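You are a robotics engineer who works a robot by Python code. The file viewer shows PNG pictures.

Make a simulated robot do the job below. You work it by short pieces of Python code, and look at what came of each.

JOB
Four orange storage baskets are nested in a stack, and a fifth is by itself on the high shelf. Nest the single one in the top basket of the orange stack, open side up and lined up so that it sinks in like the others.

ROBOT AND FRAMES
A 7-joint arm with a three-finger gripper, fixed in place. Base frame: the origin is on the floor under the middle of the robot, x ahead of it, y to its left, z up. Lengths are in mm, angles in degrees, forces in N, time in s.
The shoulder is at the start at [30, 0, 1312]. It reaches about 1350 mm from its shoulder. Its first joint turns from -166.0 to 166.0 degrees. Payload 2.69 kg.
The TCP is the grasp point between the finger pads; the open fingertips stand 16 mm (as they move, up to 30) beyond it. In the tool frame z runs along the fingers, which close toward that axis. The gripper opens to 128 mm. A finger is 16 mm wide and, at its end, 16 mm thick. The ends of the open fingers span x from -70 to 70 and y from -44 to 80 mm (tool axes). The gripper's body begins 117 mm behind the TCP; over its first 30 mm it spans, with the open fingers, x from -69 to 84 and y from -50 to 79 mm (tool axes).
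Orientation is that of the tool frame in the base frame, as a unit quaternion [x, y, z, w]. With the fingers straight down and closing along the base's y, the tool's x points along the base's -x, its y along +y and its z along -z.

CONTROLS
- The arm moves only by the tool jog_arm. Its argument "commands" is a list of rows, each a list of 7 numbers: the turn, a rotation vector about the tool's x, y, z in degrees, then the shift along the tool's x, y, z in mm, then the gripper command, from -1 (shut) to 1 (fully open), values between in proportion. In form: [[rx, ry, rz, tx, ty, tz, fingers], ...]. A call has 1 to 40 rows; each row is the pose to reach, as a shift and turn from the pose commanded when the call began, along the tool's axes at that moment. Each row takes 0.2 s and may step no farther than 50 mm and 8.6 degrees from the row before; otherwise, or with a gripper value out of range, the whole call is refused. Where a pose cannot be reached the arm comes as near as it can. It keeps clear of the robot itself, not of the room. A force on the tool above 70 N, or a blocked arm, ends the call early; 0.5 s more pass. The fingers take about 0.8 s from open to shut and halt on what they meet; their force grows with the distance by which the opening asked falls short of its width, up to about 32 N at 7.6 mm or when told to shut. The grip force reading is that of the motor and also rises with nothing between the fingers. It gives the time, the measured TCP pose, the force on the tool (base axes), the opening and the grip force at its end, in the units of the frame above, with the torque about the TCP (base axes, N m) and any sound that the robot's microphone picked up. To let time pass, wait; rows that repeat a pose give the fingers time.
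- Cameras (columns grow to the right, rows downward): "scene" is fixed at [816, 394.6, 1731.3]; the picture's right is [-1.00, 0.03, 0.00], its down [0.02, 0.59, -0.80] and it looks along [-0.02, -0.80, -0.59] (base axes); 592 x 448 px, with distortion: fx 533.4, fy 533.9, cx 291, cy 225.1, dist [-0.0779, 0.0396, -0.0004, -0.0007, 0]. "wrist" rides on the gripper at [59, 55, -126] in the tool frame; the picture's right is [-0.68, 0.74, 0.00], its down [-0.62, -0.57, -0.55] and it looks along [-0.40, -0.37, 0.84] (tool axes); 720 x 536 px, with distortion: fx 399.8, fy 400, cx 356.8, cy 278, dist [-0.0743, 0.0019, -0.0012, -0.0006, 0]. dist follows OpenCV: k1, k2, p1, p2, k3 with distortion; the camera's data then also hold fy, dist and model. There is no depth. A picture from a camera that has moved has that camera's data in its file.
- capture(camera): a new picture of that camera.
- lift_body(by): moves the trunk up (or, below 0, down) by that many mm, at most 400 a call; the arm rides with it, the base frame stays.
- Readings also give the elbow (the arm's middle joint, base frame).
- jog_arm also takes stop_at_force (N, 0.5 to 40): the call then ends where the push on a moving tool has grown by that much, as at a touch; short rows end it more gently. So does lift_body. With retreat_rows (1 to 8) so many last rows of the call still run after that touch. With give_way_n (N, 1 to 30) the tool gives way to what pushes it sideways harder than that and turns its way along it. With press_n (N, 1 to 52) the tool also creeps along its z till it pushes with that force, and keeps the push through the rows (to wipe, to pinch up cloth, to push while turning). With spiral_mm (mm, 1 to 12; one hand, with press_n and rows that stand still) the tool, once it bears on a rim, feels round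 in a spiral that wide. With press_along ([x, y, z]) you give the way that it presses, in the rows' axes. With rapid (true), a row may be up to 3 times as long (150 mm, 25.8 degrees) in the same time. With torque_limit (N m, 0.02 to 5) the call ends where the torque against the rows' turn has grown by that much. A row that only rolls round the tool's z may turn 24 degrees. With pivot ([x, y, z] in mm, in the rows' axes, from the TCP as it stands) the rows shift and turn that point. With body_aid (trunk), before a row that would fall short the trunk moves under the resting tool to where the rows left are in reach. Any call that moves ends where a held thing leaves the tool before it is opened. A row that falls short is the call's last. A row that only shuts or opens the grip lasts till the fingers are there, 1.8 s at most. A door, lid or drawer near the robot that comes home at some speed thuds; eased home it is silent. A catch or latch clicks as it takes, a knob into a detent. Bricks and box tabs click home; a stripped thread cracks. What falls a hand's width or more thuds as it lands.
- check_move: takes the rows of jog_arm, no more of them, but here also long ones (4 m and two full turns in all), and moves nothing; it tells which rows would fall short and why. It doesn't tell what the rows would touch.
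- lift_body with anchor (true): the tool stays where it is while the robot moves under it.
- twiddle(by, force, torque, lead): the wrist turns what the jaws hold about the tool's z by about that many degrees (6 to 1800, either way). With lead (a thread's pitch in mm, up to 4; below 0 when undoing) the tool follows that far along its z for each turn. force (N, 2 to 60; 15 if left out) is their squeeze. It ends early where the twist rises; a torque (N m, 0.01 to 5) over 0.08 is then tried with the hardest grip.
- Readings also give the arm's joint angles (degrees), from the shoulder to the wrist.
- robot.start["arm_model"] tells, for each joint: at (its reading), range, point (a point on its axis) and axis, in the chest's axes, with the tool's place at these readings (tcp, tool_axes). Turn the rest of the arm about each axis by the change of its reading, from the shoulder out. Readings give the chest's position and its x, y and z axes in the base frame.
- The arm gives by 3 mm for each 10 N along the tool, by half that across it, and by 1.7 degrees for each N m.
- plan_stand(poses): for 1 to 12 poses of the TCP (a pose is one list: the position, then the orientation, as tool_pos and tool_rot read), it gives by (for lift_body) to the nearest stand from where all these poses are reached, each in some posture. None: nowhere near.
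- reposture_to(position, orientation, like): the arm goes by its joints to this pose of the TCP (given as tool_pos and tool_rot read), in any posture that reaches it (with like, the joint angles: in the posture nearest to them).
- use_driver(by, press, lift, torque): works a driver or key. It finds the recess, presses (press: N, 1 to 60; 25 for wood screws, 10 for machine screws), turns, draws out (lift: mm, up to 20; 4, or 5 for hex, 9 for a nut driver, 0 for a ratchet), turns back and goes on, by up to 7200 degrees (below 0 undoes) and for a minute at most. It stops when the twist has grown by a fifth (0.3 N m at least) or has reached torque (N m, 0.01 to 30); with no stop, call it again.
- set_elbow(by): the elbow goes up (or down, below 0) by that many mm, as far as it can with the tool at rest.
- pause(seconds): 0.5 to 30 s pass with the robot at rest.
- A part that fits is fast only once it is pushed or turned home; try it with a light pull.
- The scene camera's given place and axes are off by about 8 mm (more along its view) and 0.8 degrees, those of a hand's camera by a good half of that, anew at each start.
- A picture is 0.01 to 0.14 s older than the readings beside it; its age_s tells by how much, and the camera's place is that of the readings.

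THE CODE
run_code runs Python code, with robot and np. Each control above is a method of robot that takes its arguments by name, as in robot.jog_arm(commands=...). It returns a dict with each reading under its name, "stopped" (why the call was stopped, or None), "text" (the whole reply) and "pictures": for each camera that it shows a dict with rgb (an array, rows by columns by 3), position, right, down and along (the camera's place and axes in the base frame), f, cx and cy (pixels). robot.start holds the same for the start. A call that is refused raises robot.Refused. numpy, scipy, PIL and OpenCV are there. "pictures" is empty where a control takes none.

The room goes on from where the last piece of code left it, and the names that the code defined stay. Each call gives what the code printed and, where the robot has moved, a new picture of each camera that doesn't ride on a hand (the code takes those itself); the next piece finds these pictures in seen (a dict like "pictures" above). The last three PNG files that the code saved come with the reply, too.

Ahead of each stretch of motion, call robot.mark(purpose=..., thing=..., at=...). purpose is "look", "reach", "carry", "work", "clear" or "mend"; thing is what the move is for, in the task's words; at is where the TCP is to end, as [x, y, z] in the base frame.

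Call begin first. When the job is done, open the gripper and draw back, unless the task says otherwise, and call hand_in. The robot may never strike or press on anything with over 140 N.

Request:
begin()

```text
The code runs in /workdir/runs/start0.
time: 0.0
tool_pos: [423.2, -457.1, 1263.4]
tool_rot: [0.0, 1.0, 0.0, 0.001]
contact_force: [0.3, 0.0, 0.1]
moment: [0.0, -0.01, 0.0]
finger_gap: 127.9
grasp_force: 0.1
joint angles: [49.3, 3.0, 22.0, 102.5, 0.0, 52.5, -49.3]
elbow: [143.4, -130.5, 1818.7]
trunk travel left (down, up): [-259.0, 91.0]
chest position: [-0.5, -0.3, 1311.5]
chest axes: [[1.0, 0.0003, -0.0001], [-0.0003, 1.0, 0.0], [0.0001, 0.0, 1.0]]
at 0 s; pictures: scene
```

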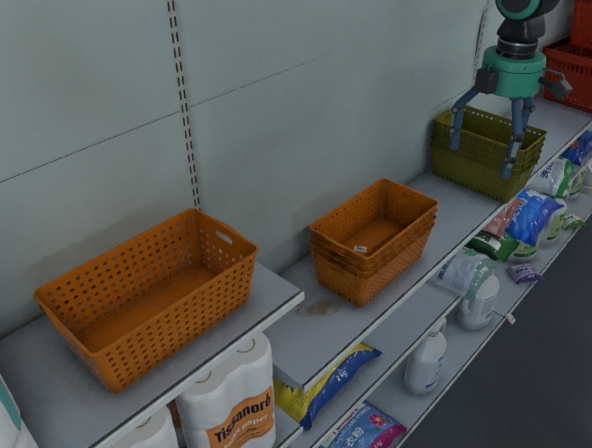

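```python
import cv2, json
from PIL import Image
print(robot.start.keys())
for k,v in robot.start.items():
    if k not in('pictures','text'): print(k,v)
s=robot.start['pictures']['scene']
print({k:v for k,v in s.items() if k!='rgb'})
Image.fromarray(s['rgb']).resize((592*3,448*3),Image.LANCZOS).save('scene0.png')
w=robot.capture(camera='wrist')
print(w['text'])
w0=w['pictures']['wrist']
print({k:v for k,v in w0.items() if k!='rgb'})
Image.fromarray(w0['rgb']).resize((1440,1072),Image.LANCZOS).save('w0.png')
```

```text
dict_keys(['stopped', 'text', 'time', 'tool_pos', 'tool_rot', 'contact_force', 'moment', 'finger_gap', 'grasp_force', 'joint angles', 'elbow', 'trunk travel left (down, up)', 'chest position', 'chest axes', 'pictures', 'arm_model'])
stopped None
time 0.0
tool_pos [423.2, -457.1, 1263.4]
tool_rot [0.0, 1.0, 0.0, 0.001]
contact_force [0.3, 0.0, 0.1]
moment [0.0, -0.01, 0.0]
finger_gap 127.9
grasp_force 0.1
joint angles [49.3, 3.0, 22.0, 102.5, 0.0, 52.5, -49.3]
elbow [143.4, -130.5, 1818.7]
trunk travel left (down, up) [-259.0, 91.0]
chest position [-0.5, -0.3, 1311.5]
chest axes [[1.0, 0.0003, -0.0001], [-0.0003, 1.0, 0.0], [0.0001, 0.0, 1.0]]
arm_model {'at': [49.26, 3.0, 21.99, 102.53, -0.01, 52.48, -49.27], 'range': [[-164.0, 164.0], [-84.0, 118.0], [-26.0, 95.0], [2.0, 147.0], [-164.0, 164.0], [-115.0, 115.0], [-172.0, 172.0]], 'point': [[29.9, 0.1, -177.7], [29.9, 0.1, 0.3], [39.3, -10.8, 275.5], [141.9, -129.9, 506.3], [244.1, -248.6, 442.8], [423.2, -456.5, 232.2], [423.2, -456.5, 162.2]], 'axis': [[0.0001, 0.0, -1.0], [0.7576, 0.6527, 0.0], [0.7576, 0.6527, 0.0], [0.7576, 0.6527, 0.0], [0.5177, -0.601, -0.6089], [0.7576, 0.6527, -0.0001], [0.0, -0.0001, -1.0]], 'slides': [False, False, False, False, False, False, False], 'tcp': [423.2, -456.5, -47.8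], 'tool_axes': [[-1.0, -0.0003, 0.0], [-0.0003, 1.0, -0.0001], [0.0, -0.0001, -1.0]]}
{'position': array([ 816. ,  394.6, 1731.3]), 'right': array([-0.9996,  0.0276,  0.    ]), 'down': array([ 0.0164,  0.5937, -0.8045]), 'along': array([-0.0222, -0.8042, -0.5939]), 'f': 533.4, 'cx': 291.0, 'cy': 225.1, 'fy': 533.9, 'dist': array([-0.0779,  0.0396, -0.0004, -0.0007,  0.    ]), 'model': 'radial', 'age_s': 0.105}
taken
{'position': array([ 364.9, -401.5, 1390.8]), 'right': array([ 0.6758,  0.737 , -0.0011]), 'down': array([ 0.6166, -0.5645,  0.5487]), 'along': array([ 0.4038, -0.3715, -0.836 ]), 'f': 399.8, 'cx': 356.8, 'cy': 278.0, 'fy': 400.0, 'dist': array([-0.0743,  0.0019, -0.0012, -0.0006,  0.    ]), 'model': 'radial', 'age_s': 0.107}
at 0 s; pictures: scene0.png, w0.png
```

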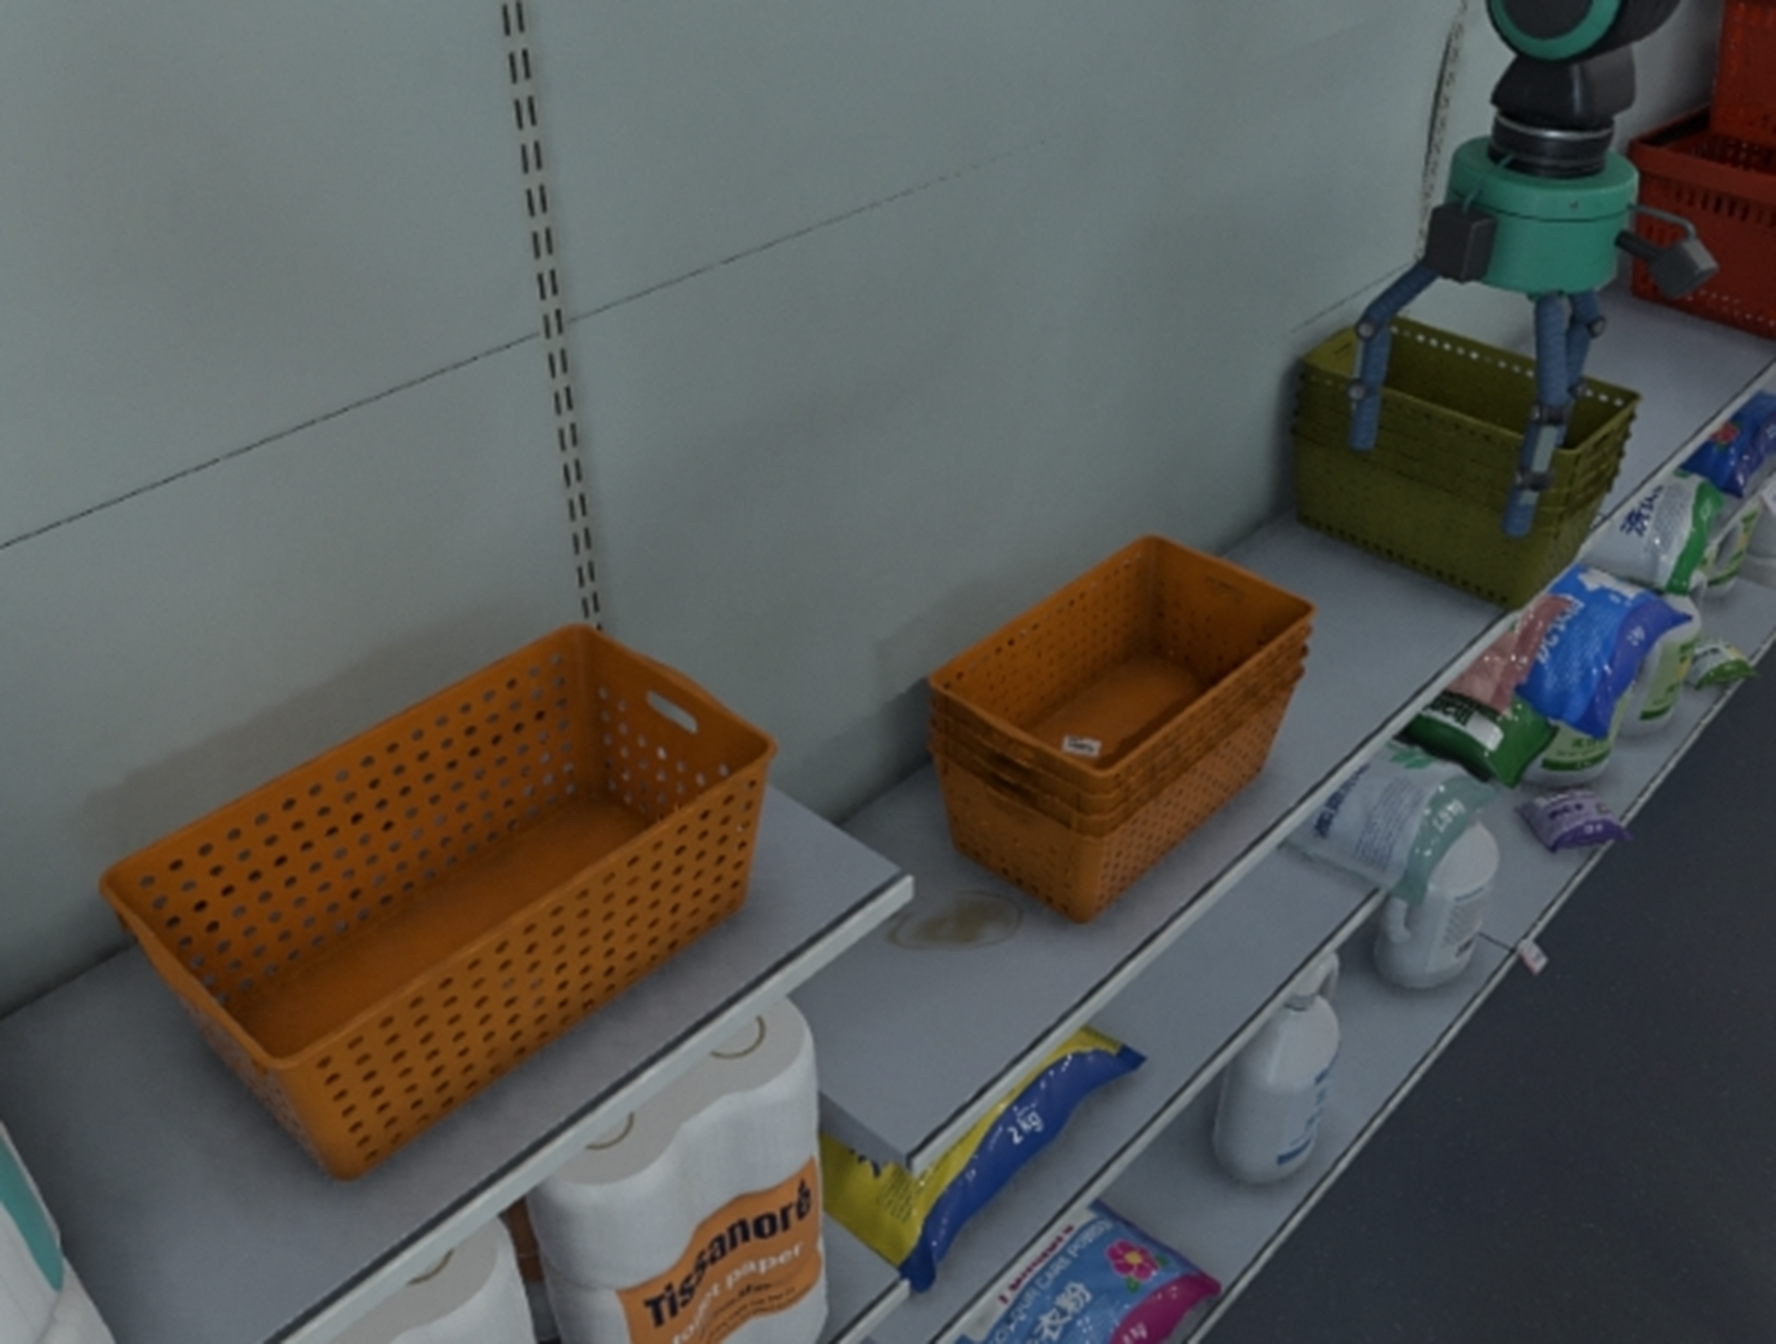

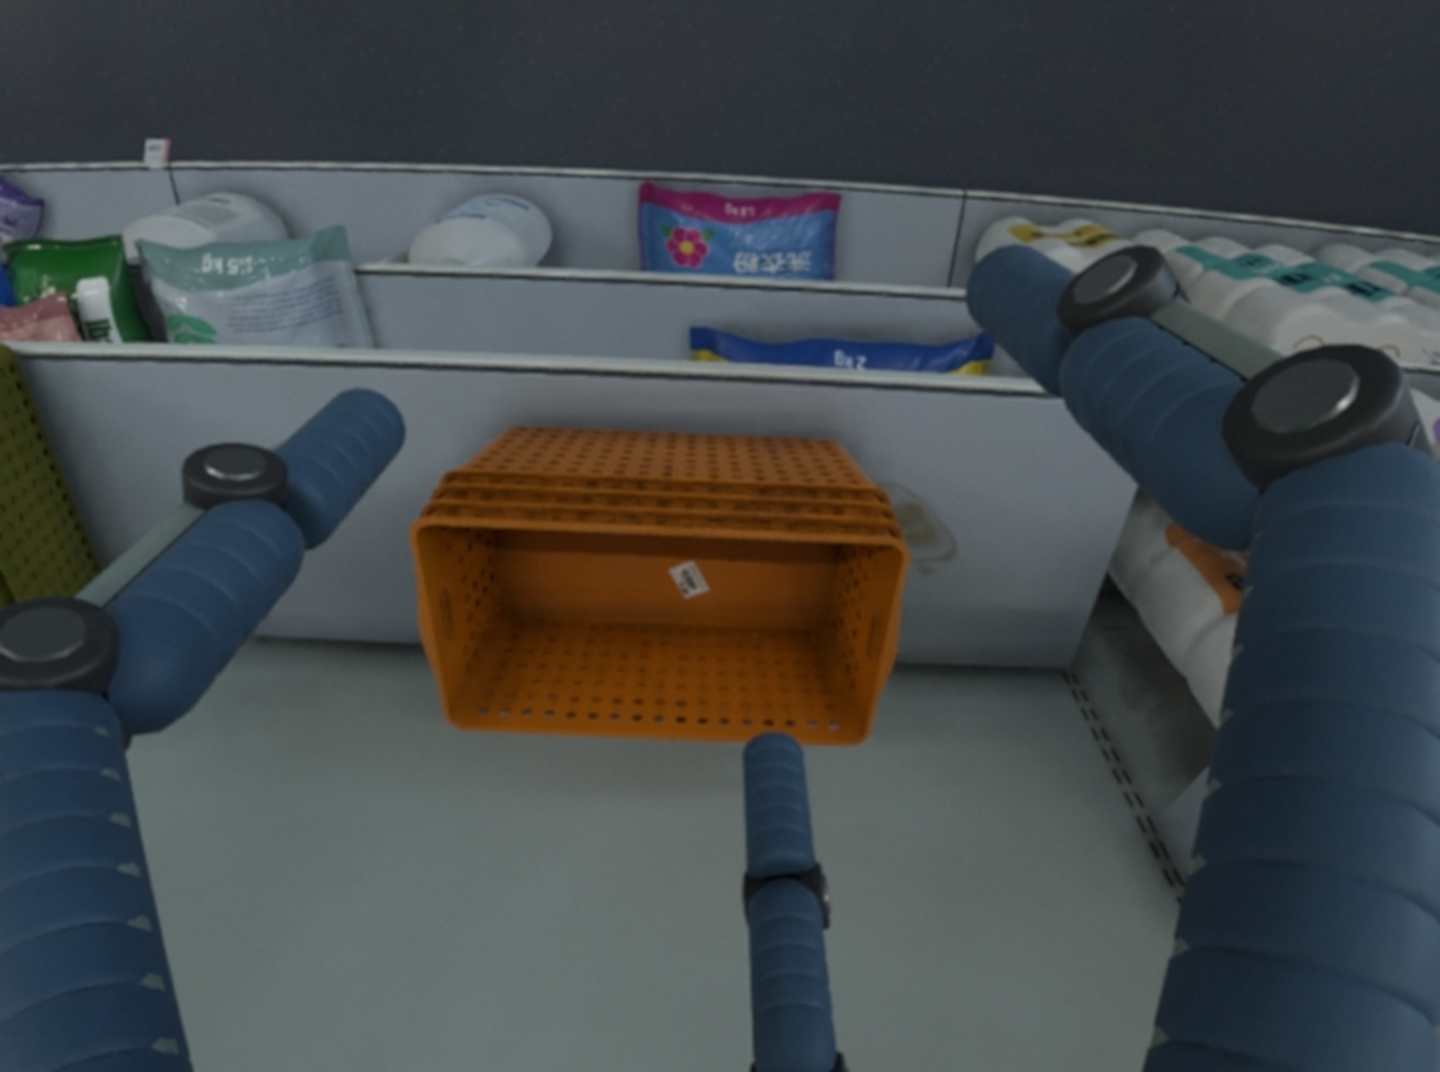

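```python
from scipy.spatial.transform import Rotation as Rot
from scipy.optimize import least_squares
np.set_printoptions(precision=2,suppress=True,linewidth=150)
def K(c): return np.array([[c['f'],0,c['cx']],[0,c['fy'],c['cy']],[0,0,1.]])
def RC(c):
    M=np.array([c['right'],c['down'],c['along']]).T
    u,_,vt=np.linalg.svd(M); return u@vt
def ray(c,uv):
    p=cv2.undistortPointsIter(np.array([[uv]],float),K(c),np.array(c['dist']),None,None,(3,50,1e-9))[0,0]
    d=RC(c)@np.array([p[0],p[1],1]); return d/np.linalg.norm(d)
def proj(c,P):
    P=np.atleast_2d(P).astype(float)
    q=(P-c['position'])@RC(c)
    return cv2.projectPoints(q,np.zeros(3),np.zeros(3),K(c),np.array(c['dist']))[0][:,0]
def tri(*obs):
    A=np.zeros((3,3));b=np.zeros(3)
    for c,uv in obs:
        d=ray(c,uv);M=np.eye(3)-np.outer(d,d);A+=M;b+=M@c['position']
    P=np.linalg.solve(A,b)
    e=[np.linalg.norm(np.cross(P-c['position'],ray(c,uv))) for c,uv in obs]
    return P,np.array(e)
def onz(c,uv,z):
    d=ray(c,uv);return c['position']+d*(z-c['position'][2])/d[2]
def up(uv,k): return ((uv[0]+.5)/k-.5,(uv[1]+.5)/k-.5)
s0=s
for a,b in [((1099,775),(905,540)),((1314,606),(417,520)),((932,683),(866,741)),((1152,537),(450,725)),((1081,746),(689,580)),((955,920),(915,525)),((1532,957),(157,152))]:
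    print(tri((s0,up(a,3)),(w0,up(b,2))))
def crop(c,x0,y0,x1,y1,k,name,gain=1.6,pts=None,lines=None):
    im=np.clip(c['rgb'][y0:y1,x0:x1].astype(float)*gain,0,255).astype(np.uint8)
    im=cv2.resize(im,None,fx=k,fy=k,interpolation=cv2.INTER_CUBIC)
    f=lambda p:(int(round((p[0]-x0+.5)*k-.5)),int(round((p[1]-y0+.5)*k-.5)))
    if pts is not None:
        for p in pts: cv2.circle(im,f(p),2,(0,255,255),-1)
    if lines is not None:
        for L in lines:
            for a,b in zip(L[:-1],L[1:]): cv2.line(im,f(a),f(b),(0,255,255),1,cv2.LINE_AA)
    Image.fromarray(im).save(name)
crop(s0,20,195,280,405,6,'a.png')
crop(s0,295,165,455,320,8,'b.png')
crop(w0,190,195,480,390,5,'c.png')
```

```text
(array([ 628.55, -488.75,  986.82]), array([0., 0.]))
(array([ 421.35, -687.48,  996.18]), array([0.79, 0.79]))
(array([ 744.57, -603.55,  989.86]), array([2.79, 2.79]))
(array([ 536.39, -810.96,  990.74]), array([1.17, 1.17]))
(array([ 612.6 , -655.74,  880.59]), array([1.94, 1.94]))
(array([ 727.43, -508.53,  823.84]), array([1.06, 1.06]))
(array([ -101.08, -1060.54,   173.01]), array([6.84, 6.84]))
at 0 s; pictures: a.png, b.png, c.png
```

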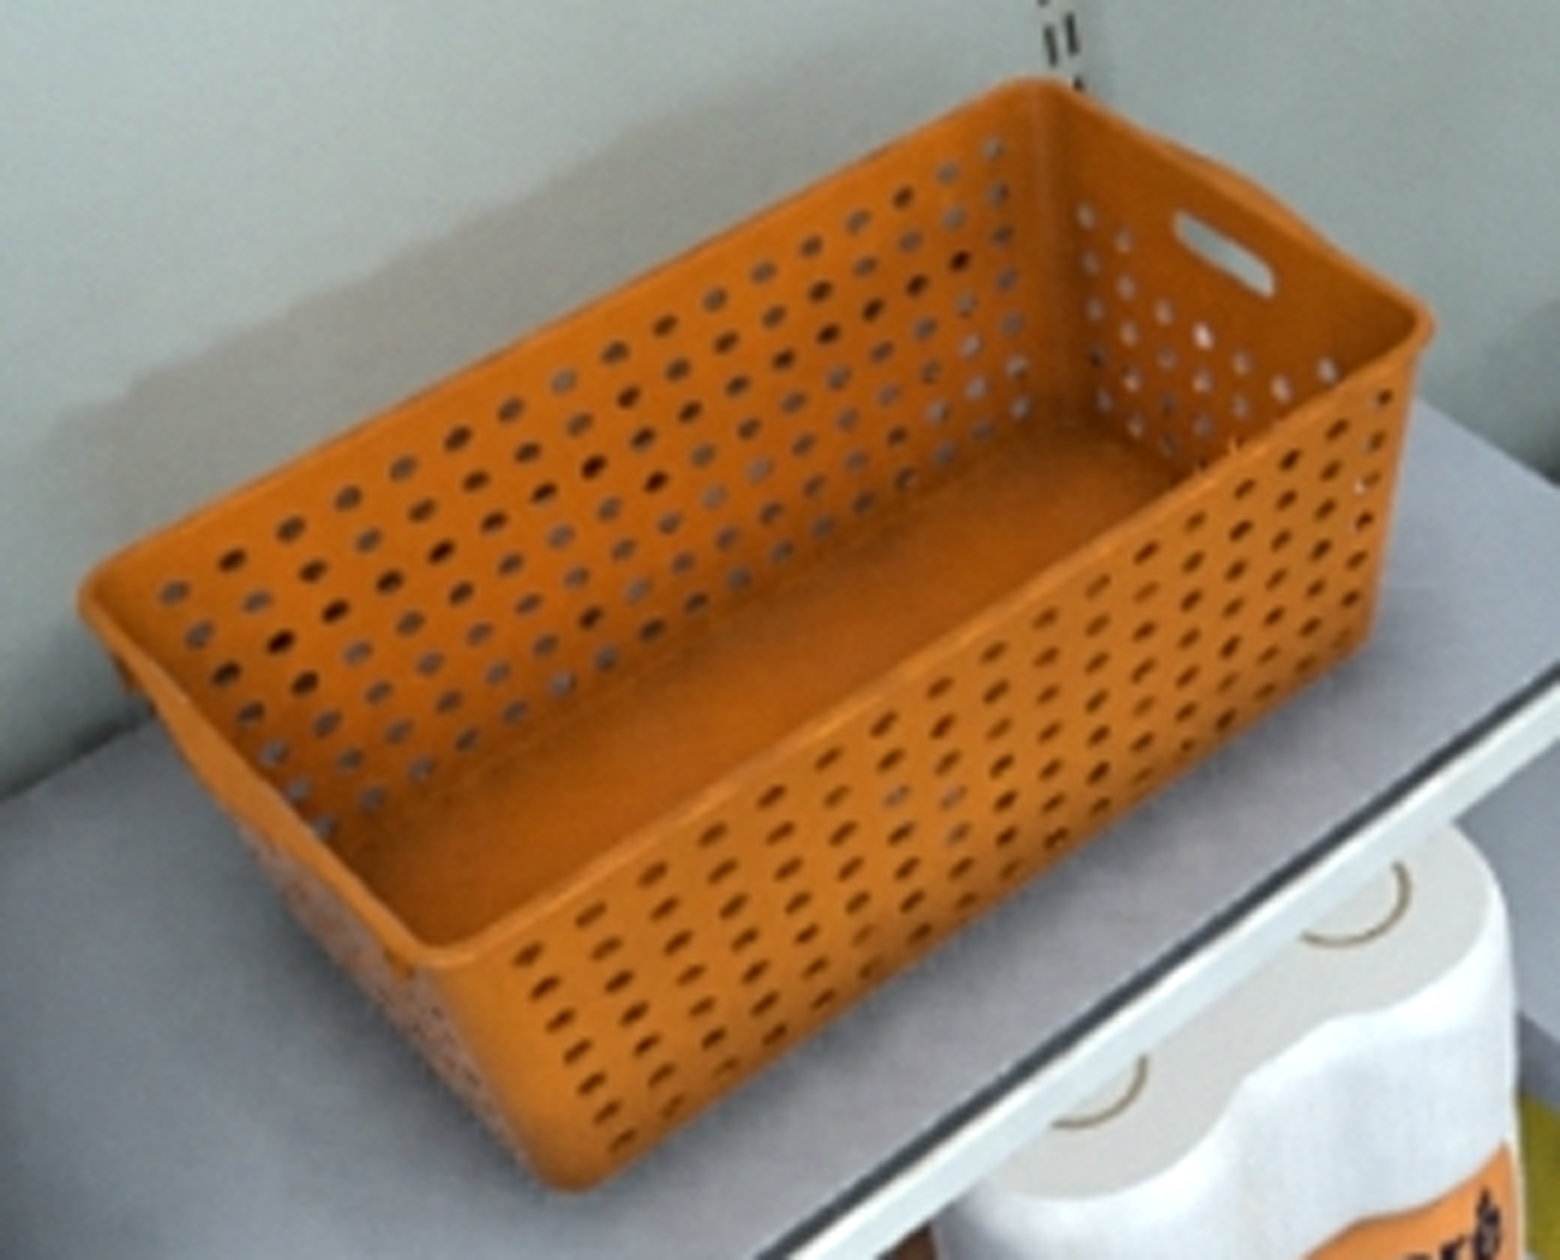

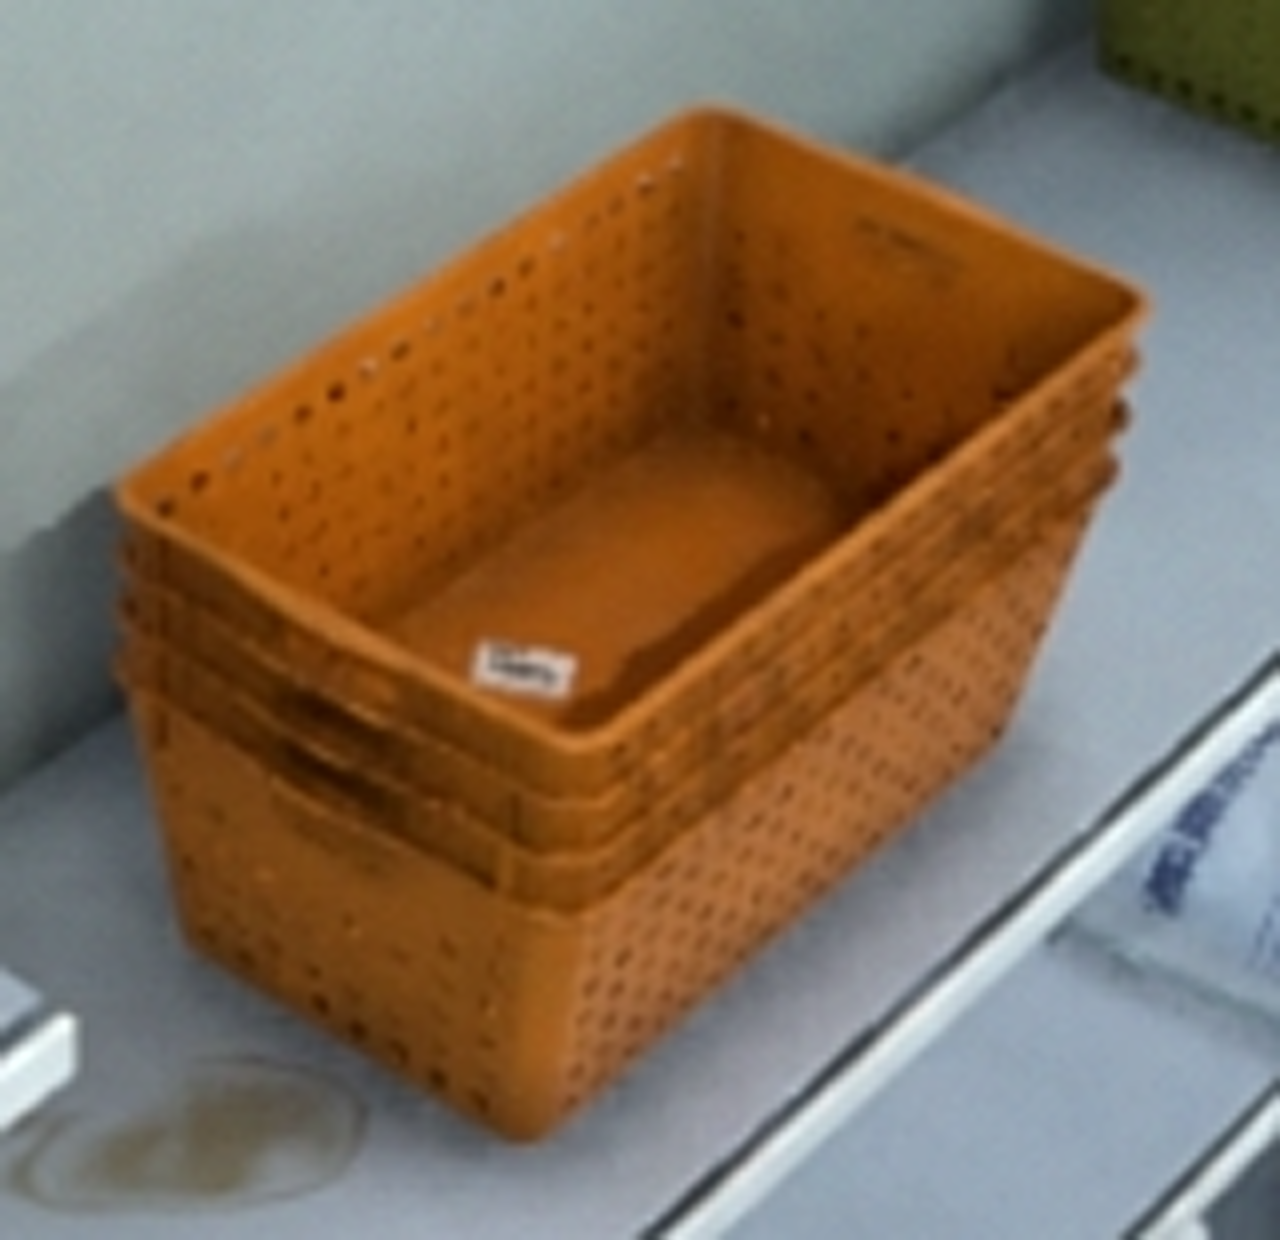

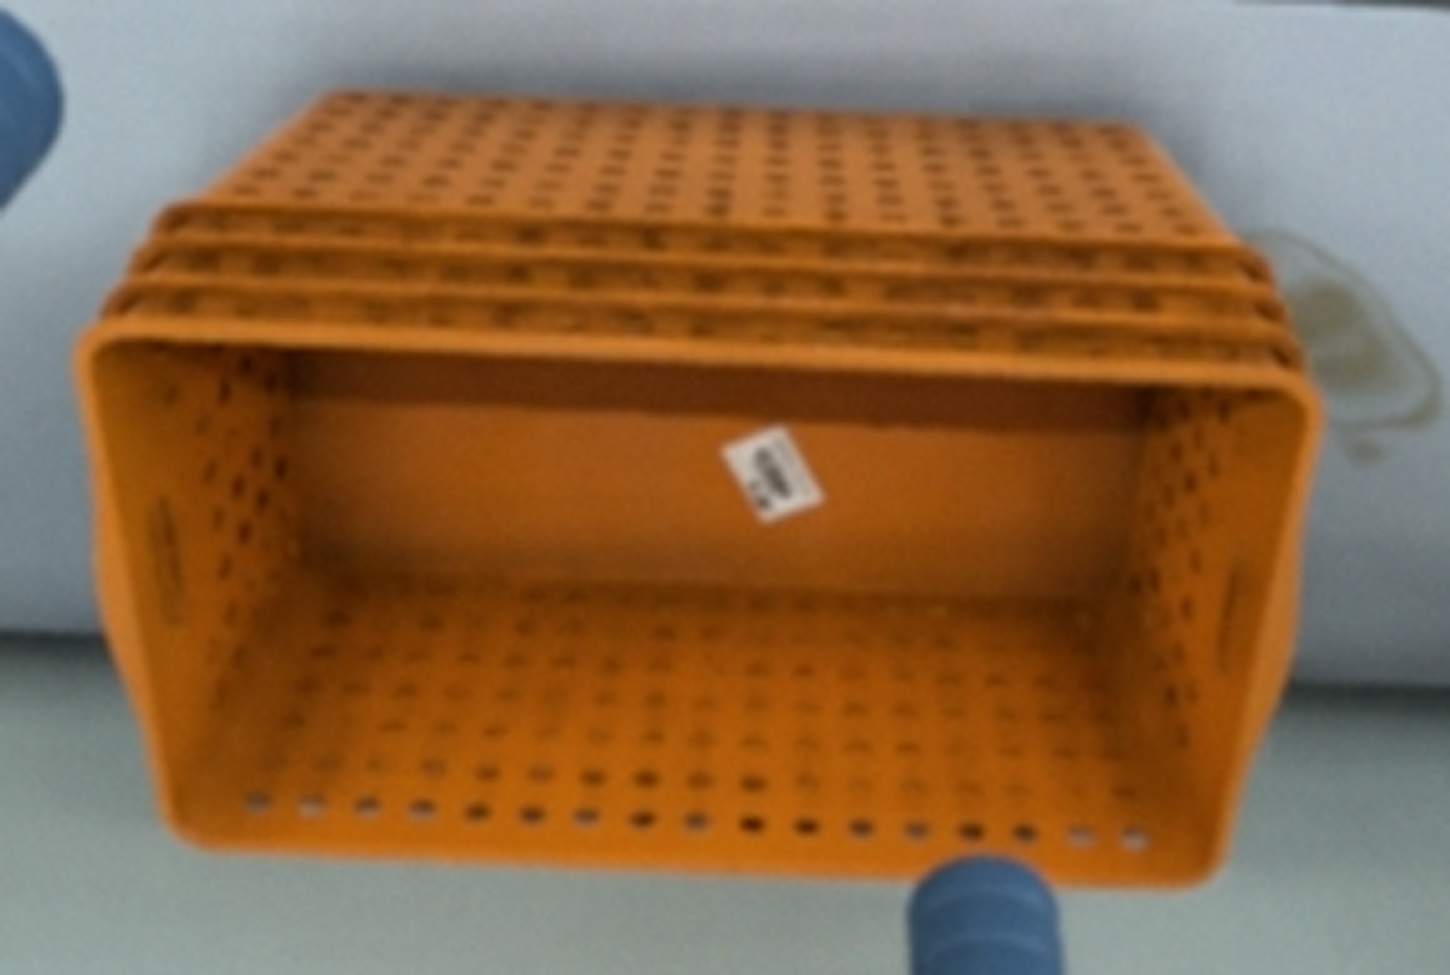

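```python
def cp(pts,x0,y0,k): return np.array([((u+.5)/k-.5+x0,(v+.5)/k-.5+y0) for u,v in pts])
hw=cp([(258,802),(313,805),(368,807),(423,809),(478,812),(532,814),(587,816),(642,819),(697,821),(752,823),(806,826),(861,828),(916,830),(971,832),(1025,833),(1080,836),(1133,838)],190,195,5)
hs=cp([(675,165),(645,184),(617,203),(588,222),(557,242),(526,265),(496,287),(466,306),(433,327),(402,349),(368,371),(336,392),(303,413),(268,435),(233,458),(199,481),(165,505)],295,165,8)
P=np.array([tri((s0,a),(w0,b))[0] for a,b in zip(hs,hw)]);print(P[[0,4,8,12,16]],np.linalg.norm(P[-1]-P[0])/16, np.degrees(np.arctan2(*(P[-1]-P[0])[[1,0]])))
pitch=np.linalg.norm(P[-1]-P[0])/16
hb=cp([(992,149),(948,173),(903,197),(858,222),(811,247),(763,272),(714,298),(665,325),(615,352),(564,380),(511,408),(457,437),(403,467),(348,497),(291,528),(232,560),(174,592)],20,195,6)
hf=cp([(1383,398),(1337,428),(1291,458),(1244,489),(1196,520),(1147,552),(1097,584),(1046,617),(993,651),(939,686),(885,722),(829,758),(771,796),(712,834),(652,873),(591,913),(528,954)],20,195,6)
cb0=cp([(992,149),(997,192),(1002,236),(1007,279),(1012,323),(1016,366),(1020,406)],20,195,6)
cb16=cp([(174,592),(200,634),(226,674),(251,713),(275,752),(299,790),(322,827)],20,195,6)
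cf0=cp([(1383,398),(1377,440),(1371,480),(1365,520),(1358,560),(1351,598),(1345,636)],20,195,6)
cf16=cp([(528,954),(544,987),(560,1020),(576,1052),(592,1083),(607,1112),(623,1141)],20,195,6)
# basket frame: u along the length (+x+y), v toward the aisle, w up; origin at middle of top hole row plane
def B(p,yaw,q): return np.atleast_2d(q)@Rot.from_euler('z',yaw,degrees=True).as_matrix().T+p
def res(x):
    p=x[:3];yaw=x[3];hv,dz,dv,du=x[4:]
    i=np.arange(17)-8;j=np.arange(7)
    r=[]
    r.append(proj(s0,B(p,yaw,np.c_[i*pitch,-hv+0*i,0*i]))-hb)
    r.append(proj(s0,B(p,yaw,np.c_[i*pitch,hv+0*i,0*i]))-hf)
    for su,sv,o in[(-1,-1,cb0),(1,-1,cb16),(-1,1,cf0),(1,1,cf16)]:
        r.append(proj(s0,B(p,yaw,np.c_[su*(8*pitch-du*j),sv*(hv-dv*j),-dz*j]))-o)
    return np.concatenate(r).ravel()
f=least_squares(res,[1000,-250,1150,45,80,13,2,2]);print(f.x,np.sqrt(np.mean(f.fun**2)),np.degrees(np.arctan(f.x[6]/f.x[5])))
X1=f.x
```

```text
[[ 549.77 -795.64  978.57]
 [ 595.17 -752.26  977.43]
 [ 640.59 -709.05  975.33]
 [ 685.76 -664.84  974.91]
 [ 731.08 -620.63  974.24]] 15.752003275798383 43.98715654435589
[1008.29 -205.39 1196.07   45.35   80.92   14.08    1.69    1.79] 0.186874268697749 6.833326848542373
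at 0 s; pictures: none, as the robot has not moved
```

```python
def rr(a,b,r,z,n=6):
    pts=[]
    for k,(sx,sy) in enumerate([(1,1),(-1,1),(-1,-1),(1,-1)]):
        for t in np.linspace(0,90,n)+90*k:
            pts.append([sx*(a-r)+r*np.cos(np.radians(t)),sy*(b-r)+r*np.sin(np.radians(t)),z])
    pts.append(pts[0]);pts=np.array(pts)
    out=[]
    for p,q in zip(pts[:-1],pts[1:]):
        m=max(1,int(np.linalg.norm(q-p)/10))
        out+= [p+(q-p)*t/m for t in range(m)]
    return np.array(out+[pts[0]])
p1=X1[:3];y1=X1[3]
yS=44.0
pS=P.mean(0)+Rot.from_euler('z',yS,degrees=True).apply([0,X1[4],0]);print(pS)
rim=rr(150,87,16,15);bot=rr(133,69,12,-98)
crop(s0,20,195,280,405,6,'a.png',lines=[proj(s0,B(p1,y1,rim)),proj(s0,B(p1,y1,bot))])
crop(s0,295,165,455,320,8,'b.png',lines=[proj(s0,B(pS,yS,rim-[0,0,18*i])) for i in (0,3)]+[proj(s0,B(pS,yS,bot-[0,0,54]))])
crop(w0,190,195,480,390,5,'c.png',lines=[proj(w0,B(pS,yS,rim-[0,0,18*i])) for i in (0,3)]+[proj(w0,B(pS,yS,bot-[0,0,54]))])
```

```text
[ 584.33 -650.43  975.84]
at 0 s; pictures: a.png, b.png, c.png
```

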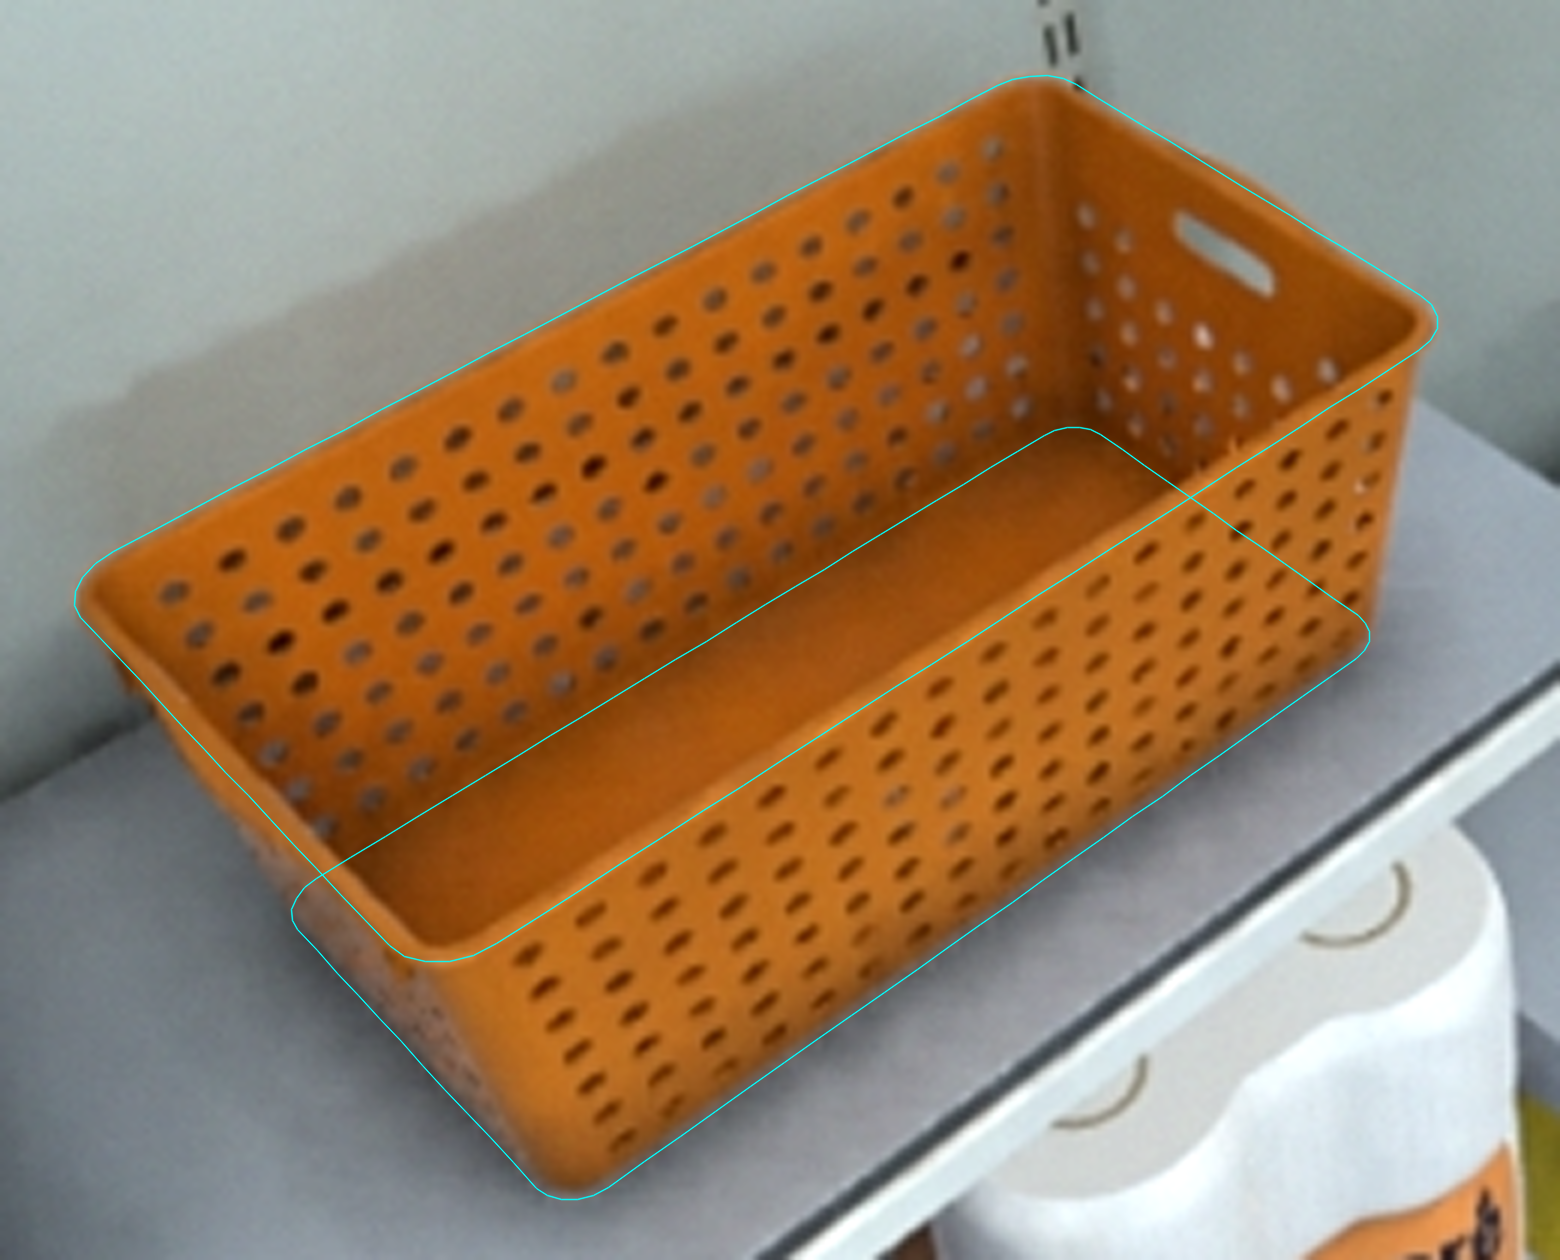

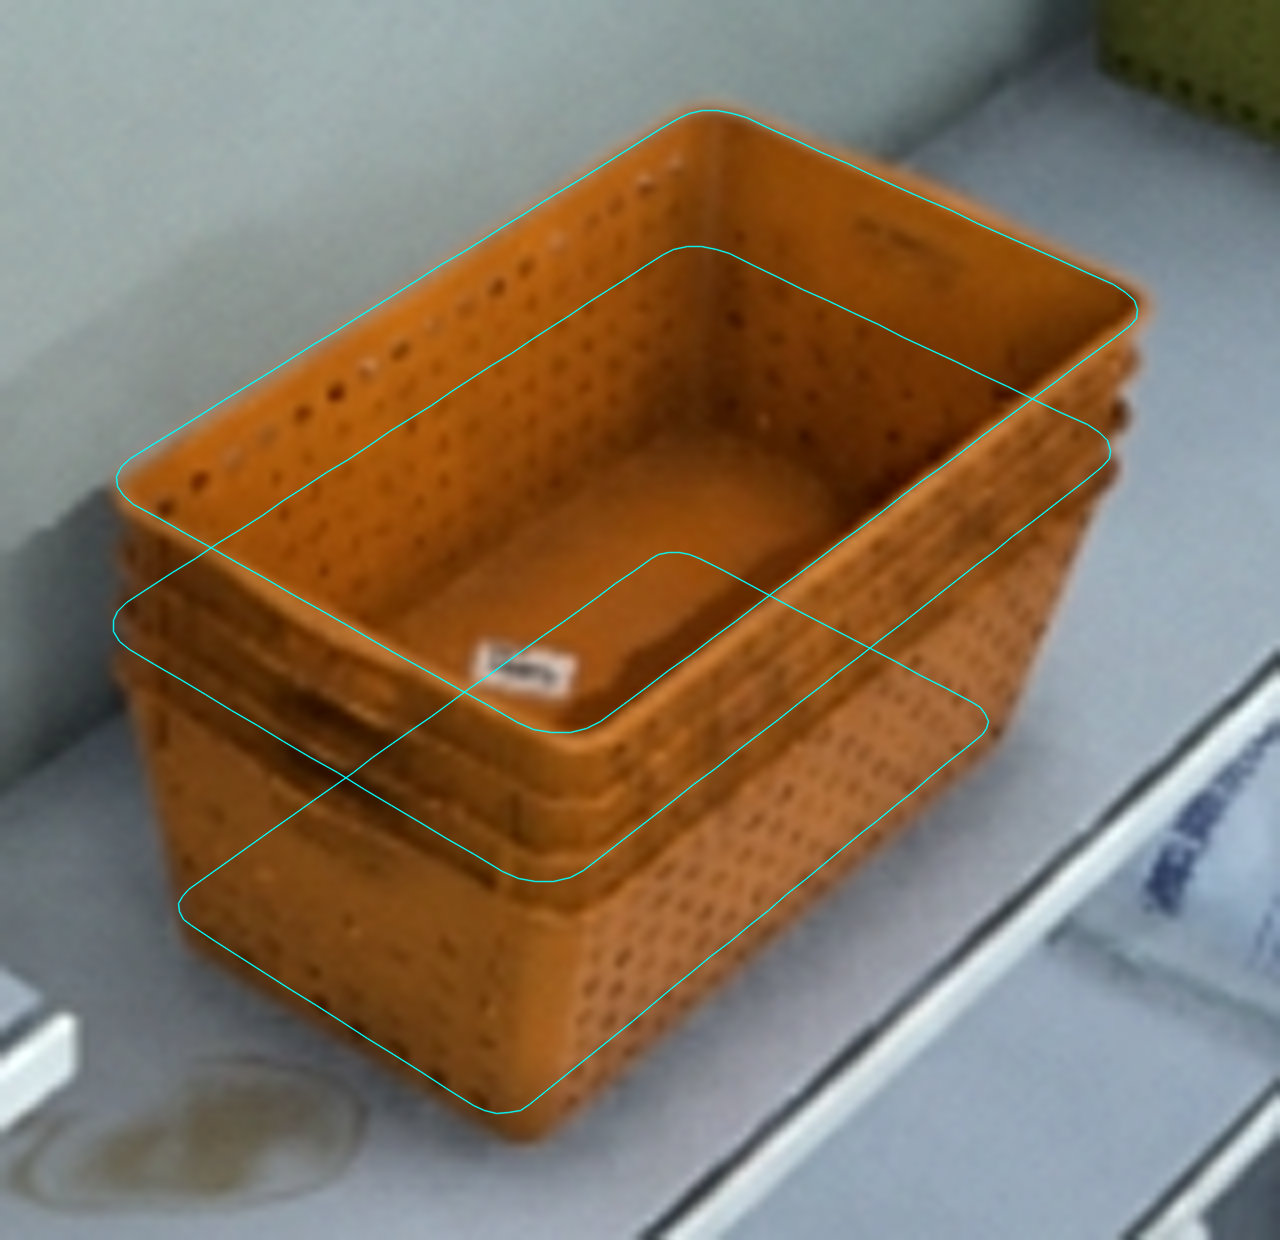

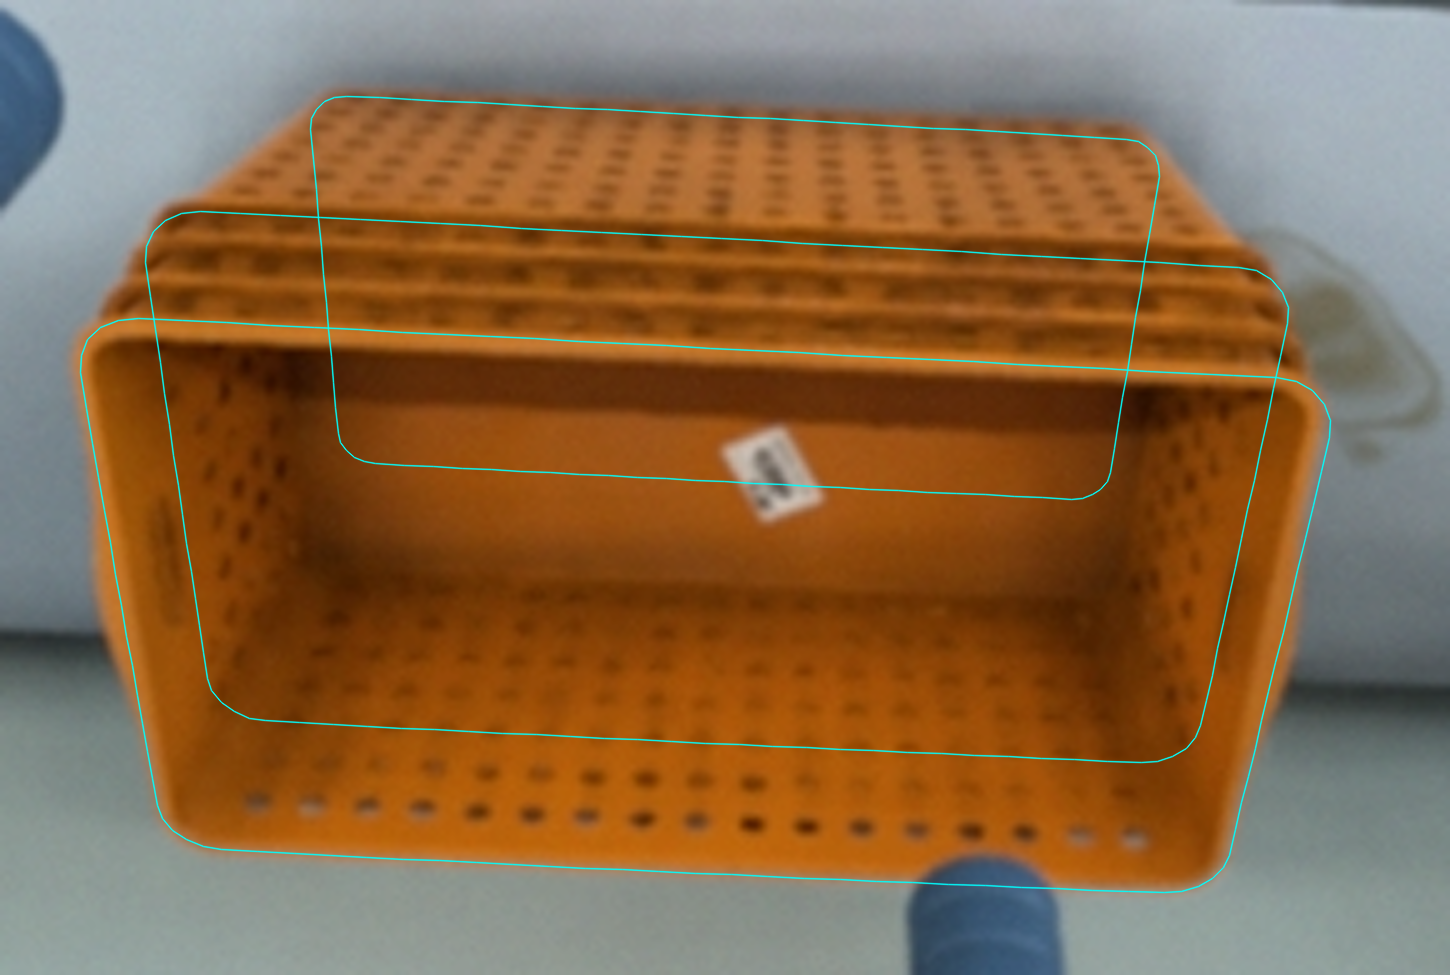

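```python
st=robot.start
def pose(r): return np.array(r['tool_pos'],float),Rot.from_quat(r['tool_rot'])
pc,Rc=pose(st)
L=[]
for a in (90,210,330):
    e=np.array([np.cos(np.radians(a)),np.sin(np.radians(a)),0])
    L.append(pc+Rc.apply([e*72+[0,0,z] for z in (16,8,0,-20)]))
crop(w0,0,0,720,536,2,'c.png',lines=[proj(w0,l) for l in L],pts=np.vstack([proj(w0,l) for l in L]))
crop(s0,430,30,592,200,7,'b.png',gain=2,lines=[proj(s0,l) for l in L],pts=np.vstack([proj(s0,l) for l in L]))
Rdown=Rot.from_quat([0,1,0,0])
def Rg(yaw,tilt):
    u=np.array([np.cos(np.radians(yaw)),np.sin(np.radians(yaw)),0])
    return Rot.from_rotvec(-np.radians(tilt)*u)*Rot.from_euler('z',(yaw-90)+30,degrees=True)*Rdown
G=Rg(y1,12);print(G.as_matrix(),G.apply([np.cos(np.radians(210)),np.sin(np.radians(210)),0]))
gp=B(p1,y1,[0,84,15])[0];print(gp)
def rows_from(p0,R0,ps,Rs,gs):
    return [list(map(float,np.r_[(R0.inv()*R).as_rotvec(degrees=True),R0.inv().apply(p-p0),g])) for p,R,g in zip(ps,Rs,gs)]
pre=gp-G.apply([0,0,85])
sp=B(pS,yS,[0,84,15])[0]
print(robot.check_move(commands=rows_from(pc,Rc,[pre,gp,gp+[0,0,50],sp+[0,0,260],sp+[0,0,20]],[G]*5,[0]*5))['text'])
# high shelf corner
print(onz(s0,up((912,880),3),1098), (onz(s0,up((912,880),3),1098)-p1)@Rot.from_euler('z',45,degrees=True).as_matrix(), (pS-p1)@Rot.from_euler('z',45,degrees=True).as_matrix())
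print('wall',(onz(s0,up((60,988),3),1098)-p1)@Rot.from_euler('z',45,degrees=True).as_matrix())
```

```text
[[-0.95  0.26  0.15]
 [ 0.24  0.96 -0.15]
 [-0.18 -0.1  -0.98]] [ 0.7  -0.69  0.21]
[ 948.53 -146.35 1211.07]
every row is in reach
[ 776.08 -267.39 1098.  ] [-208.04  120.35  -98.07] [-614.48  -14.91 -220.23]
wall [ 168.84 -152.81  -98.07]
at 0 s; pictures: scene, c.png, b.png
```

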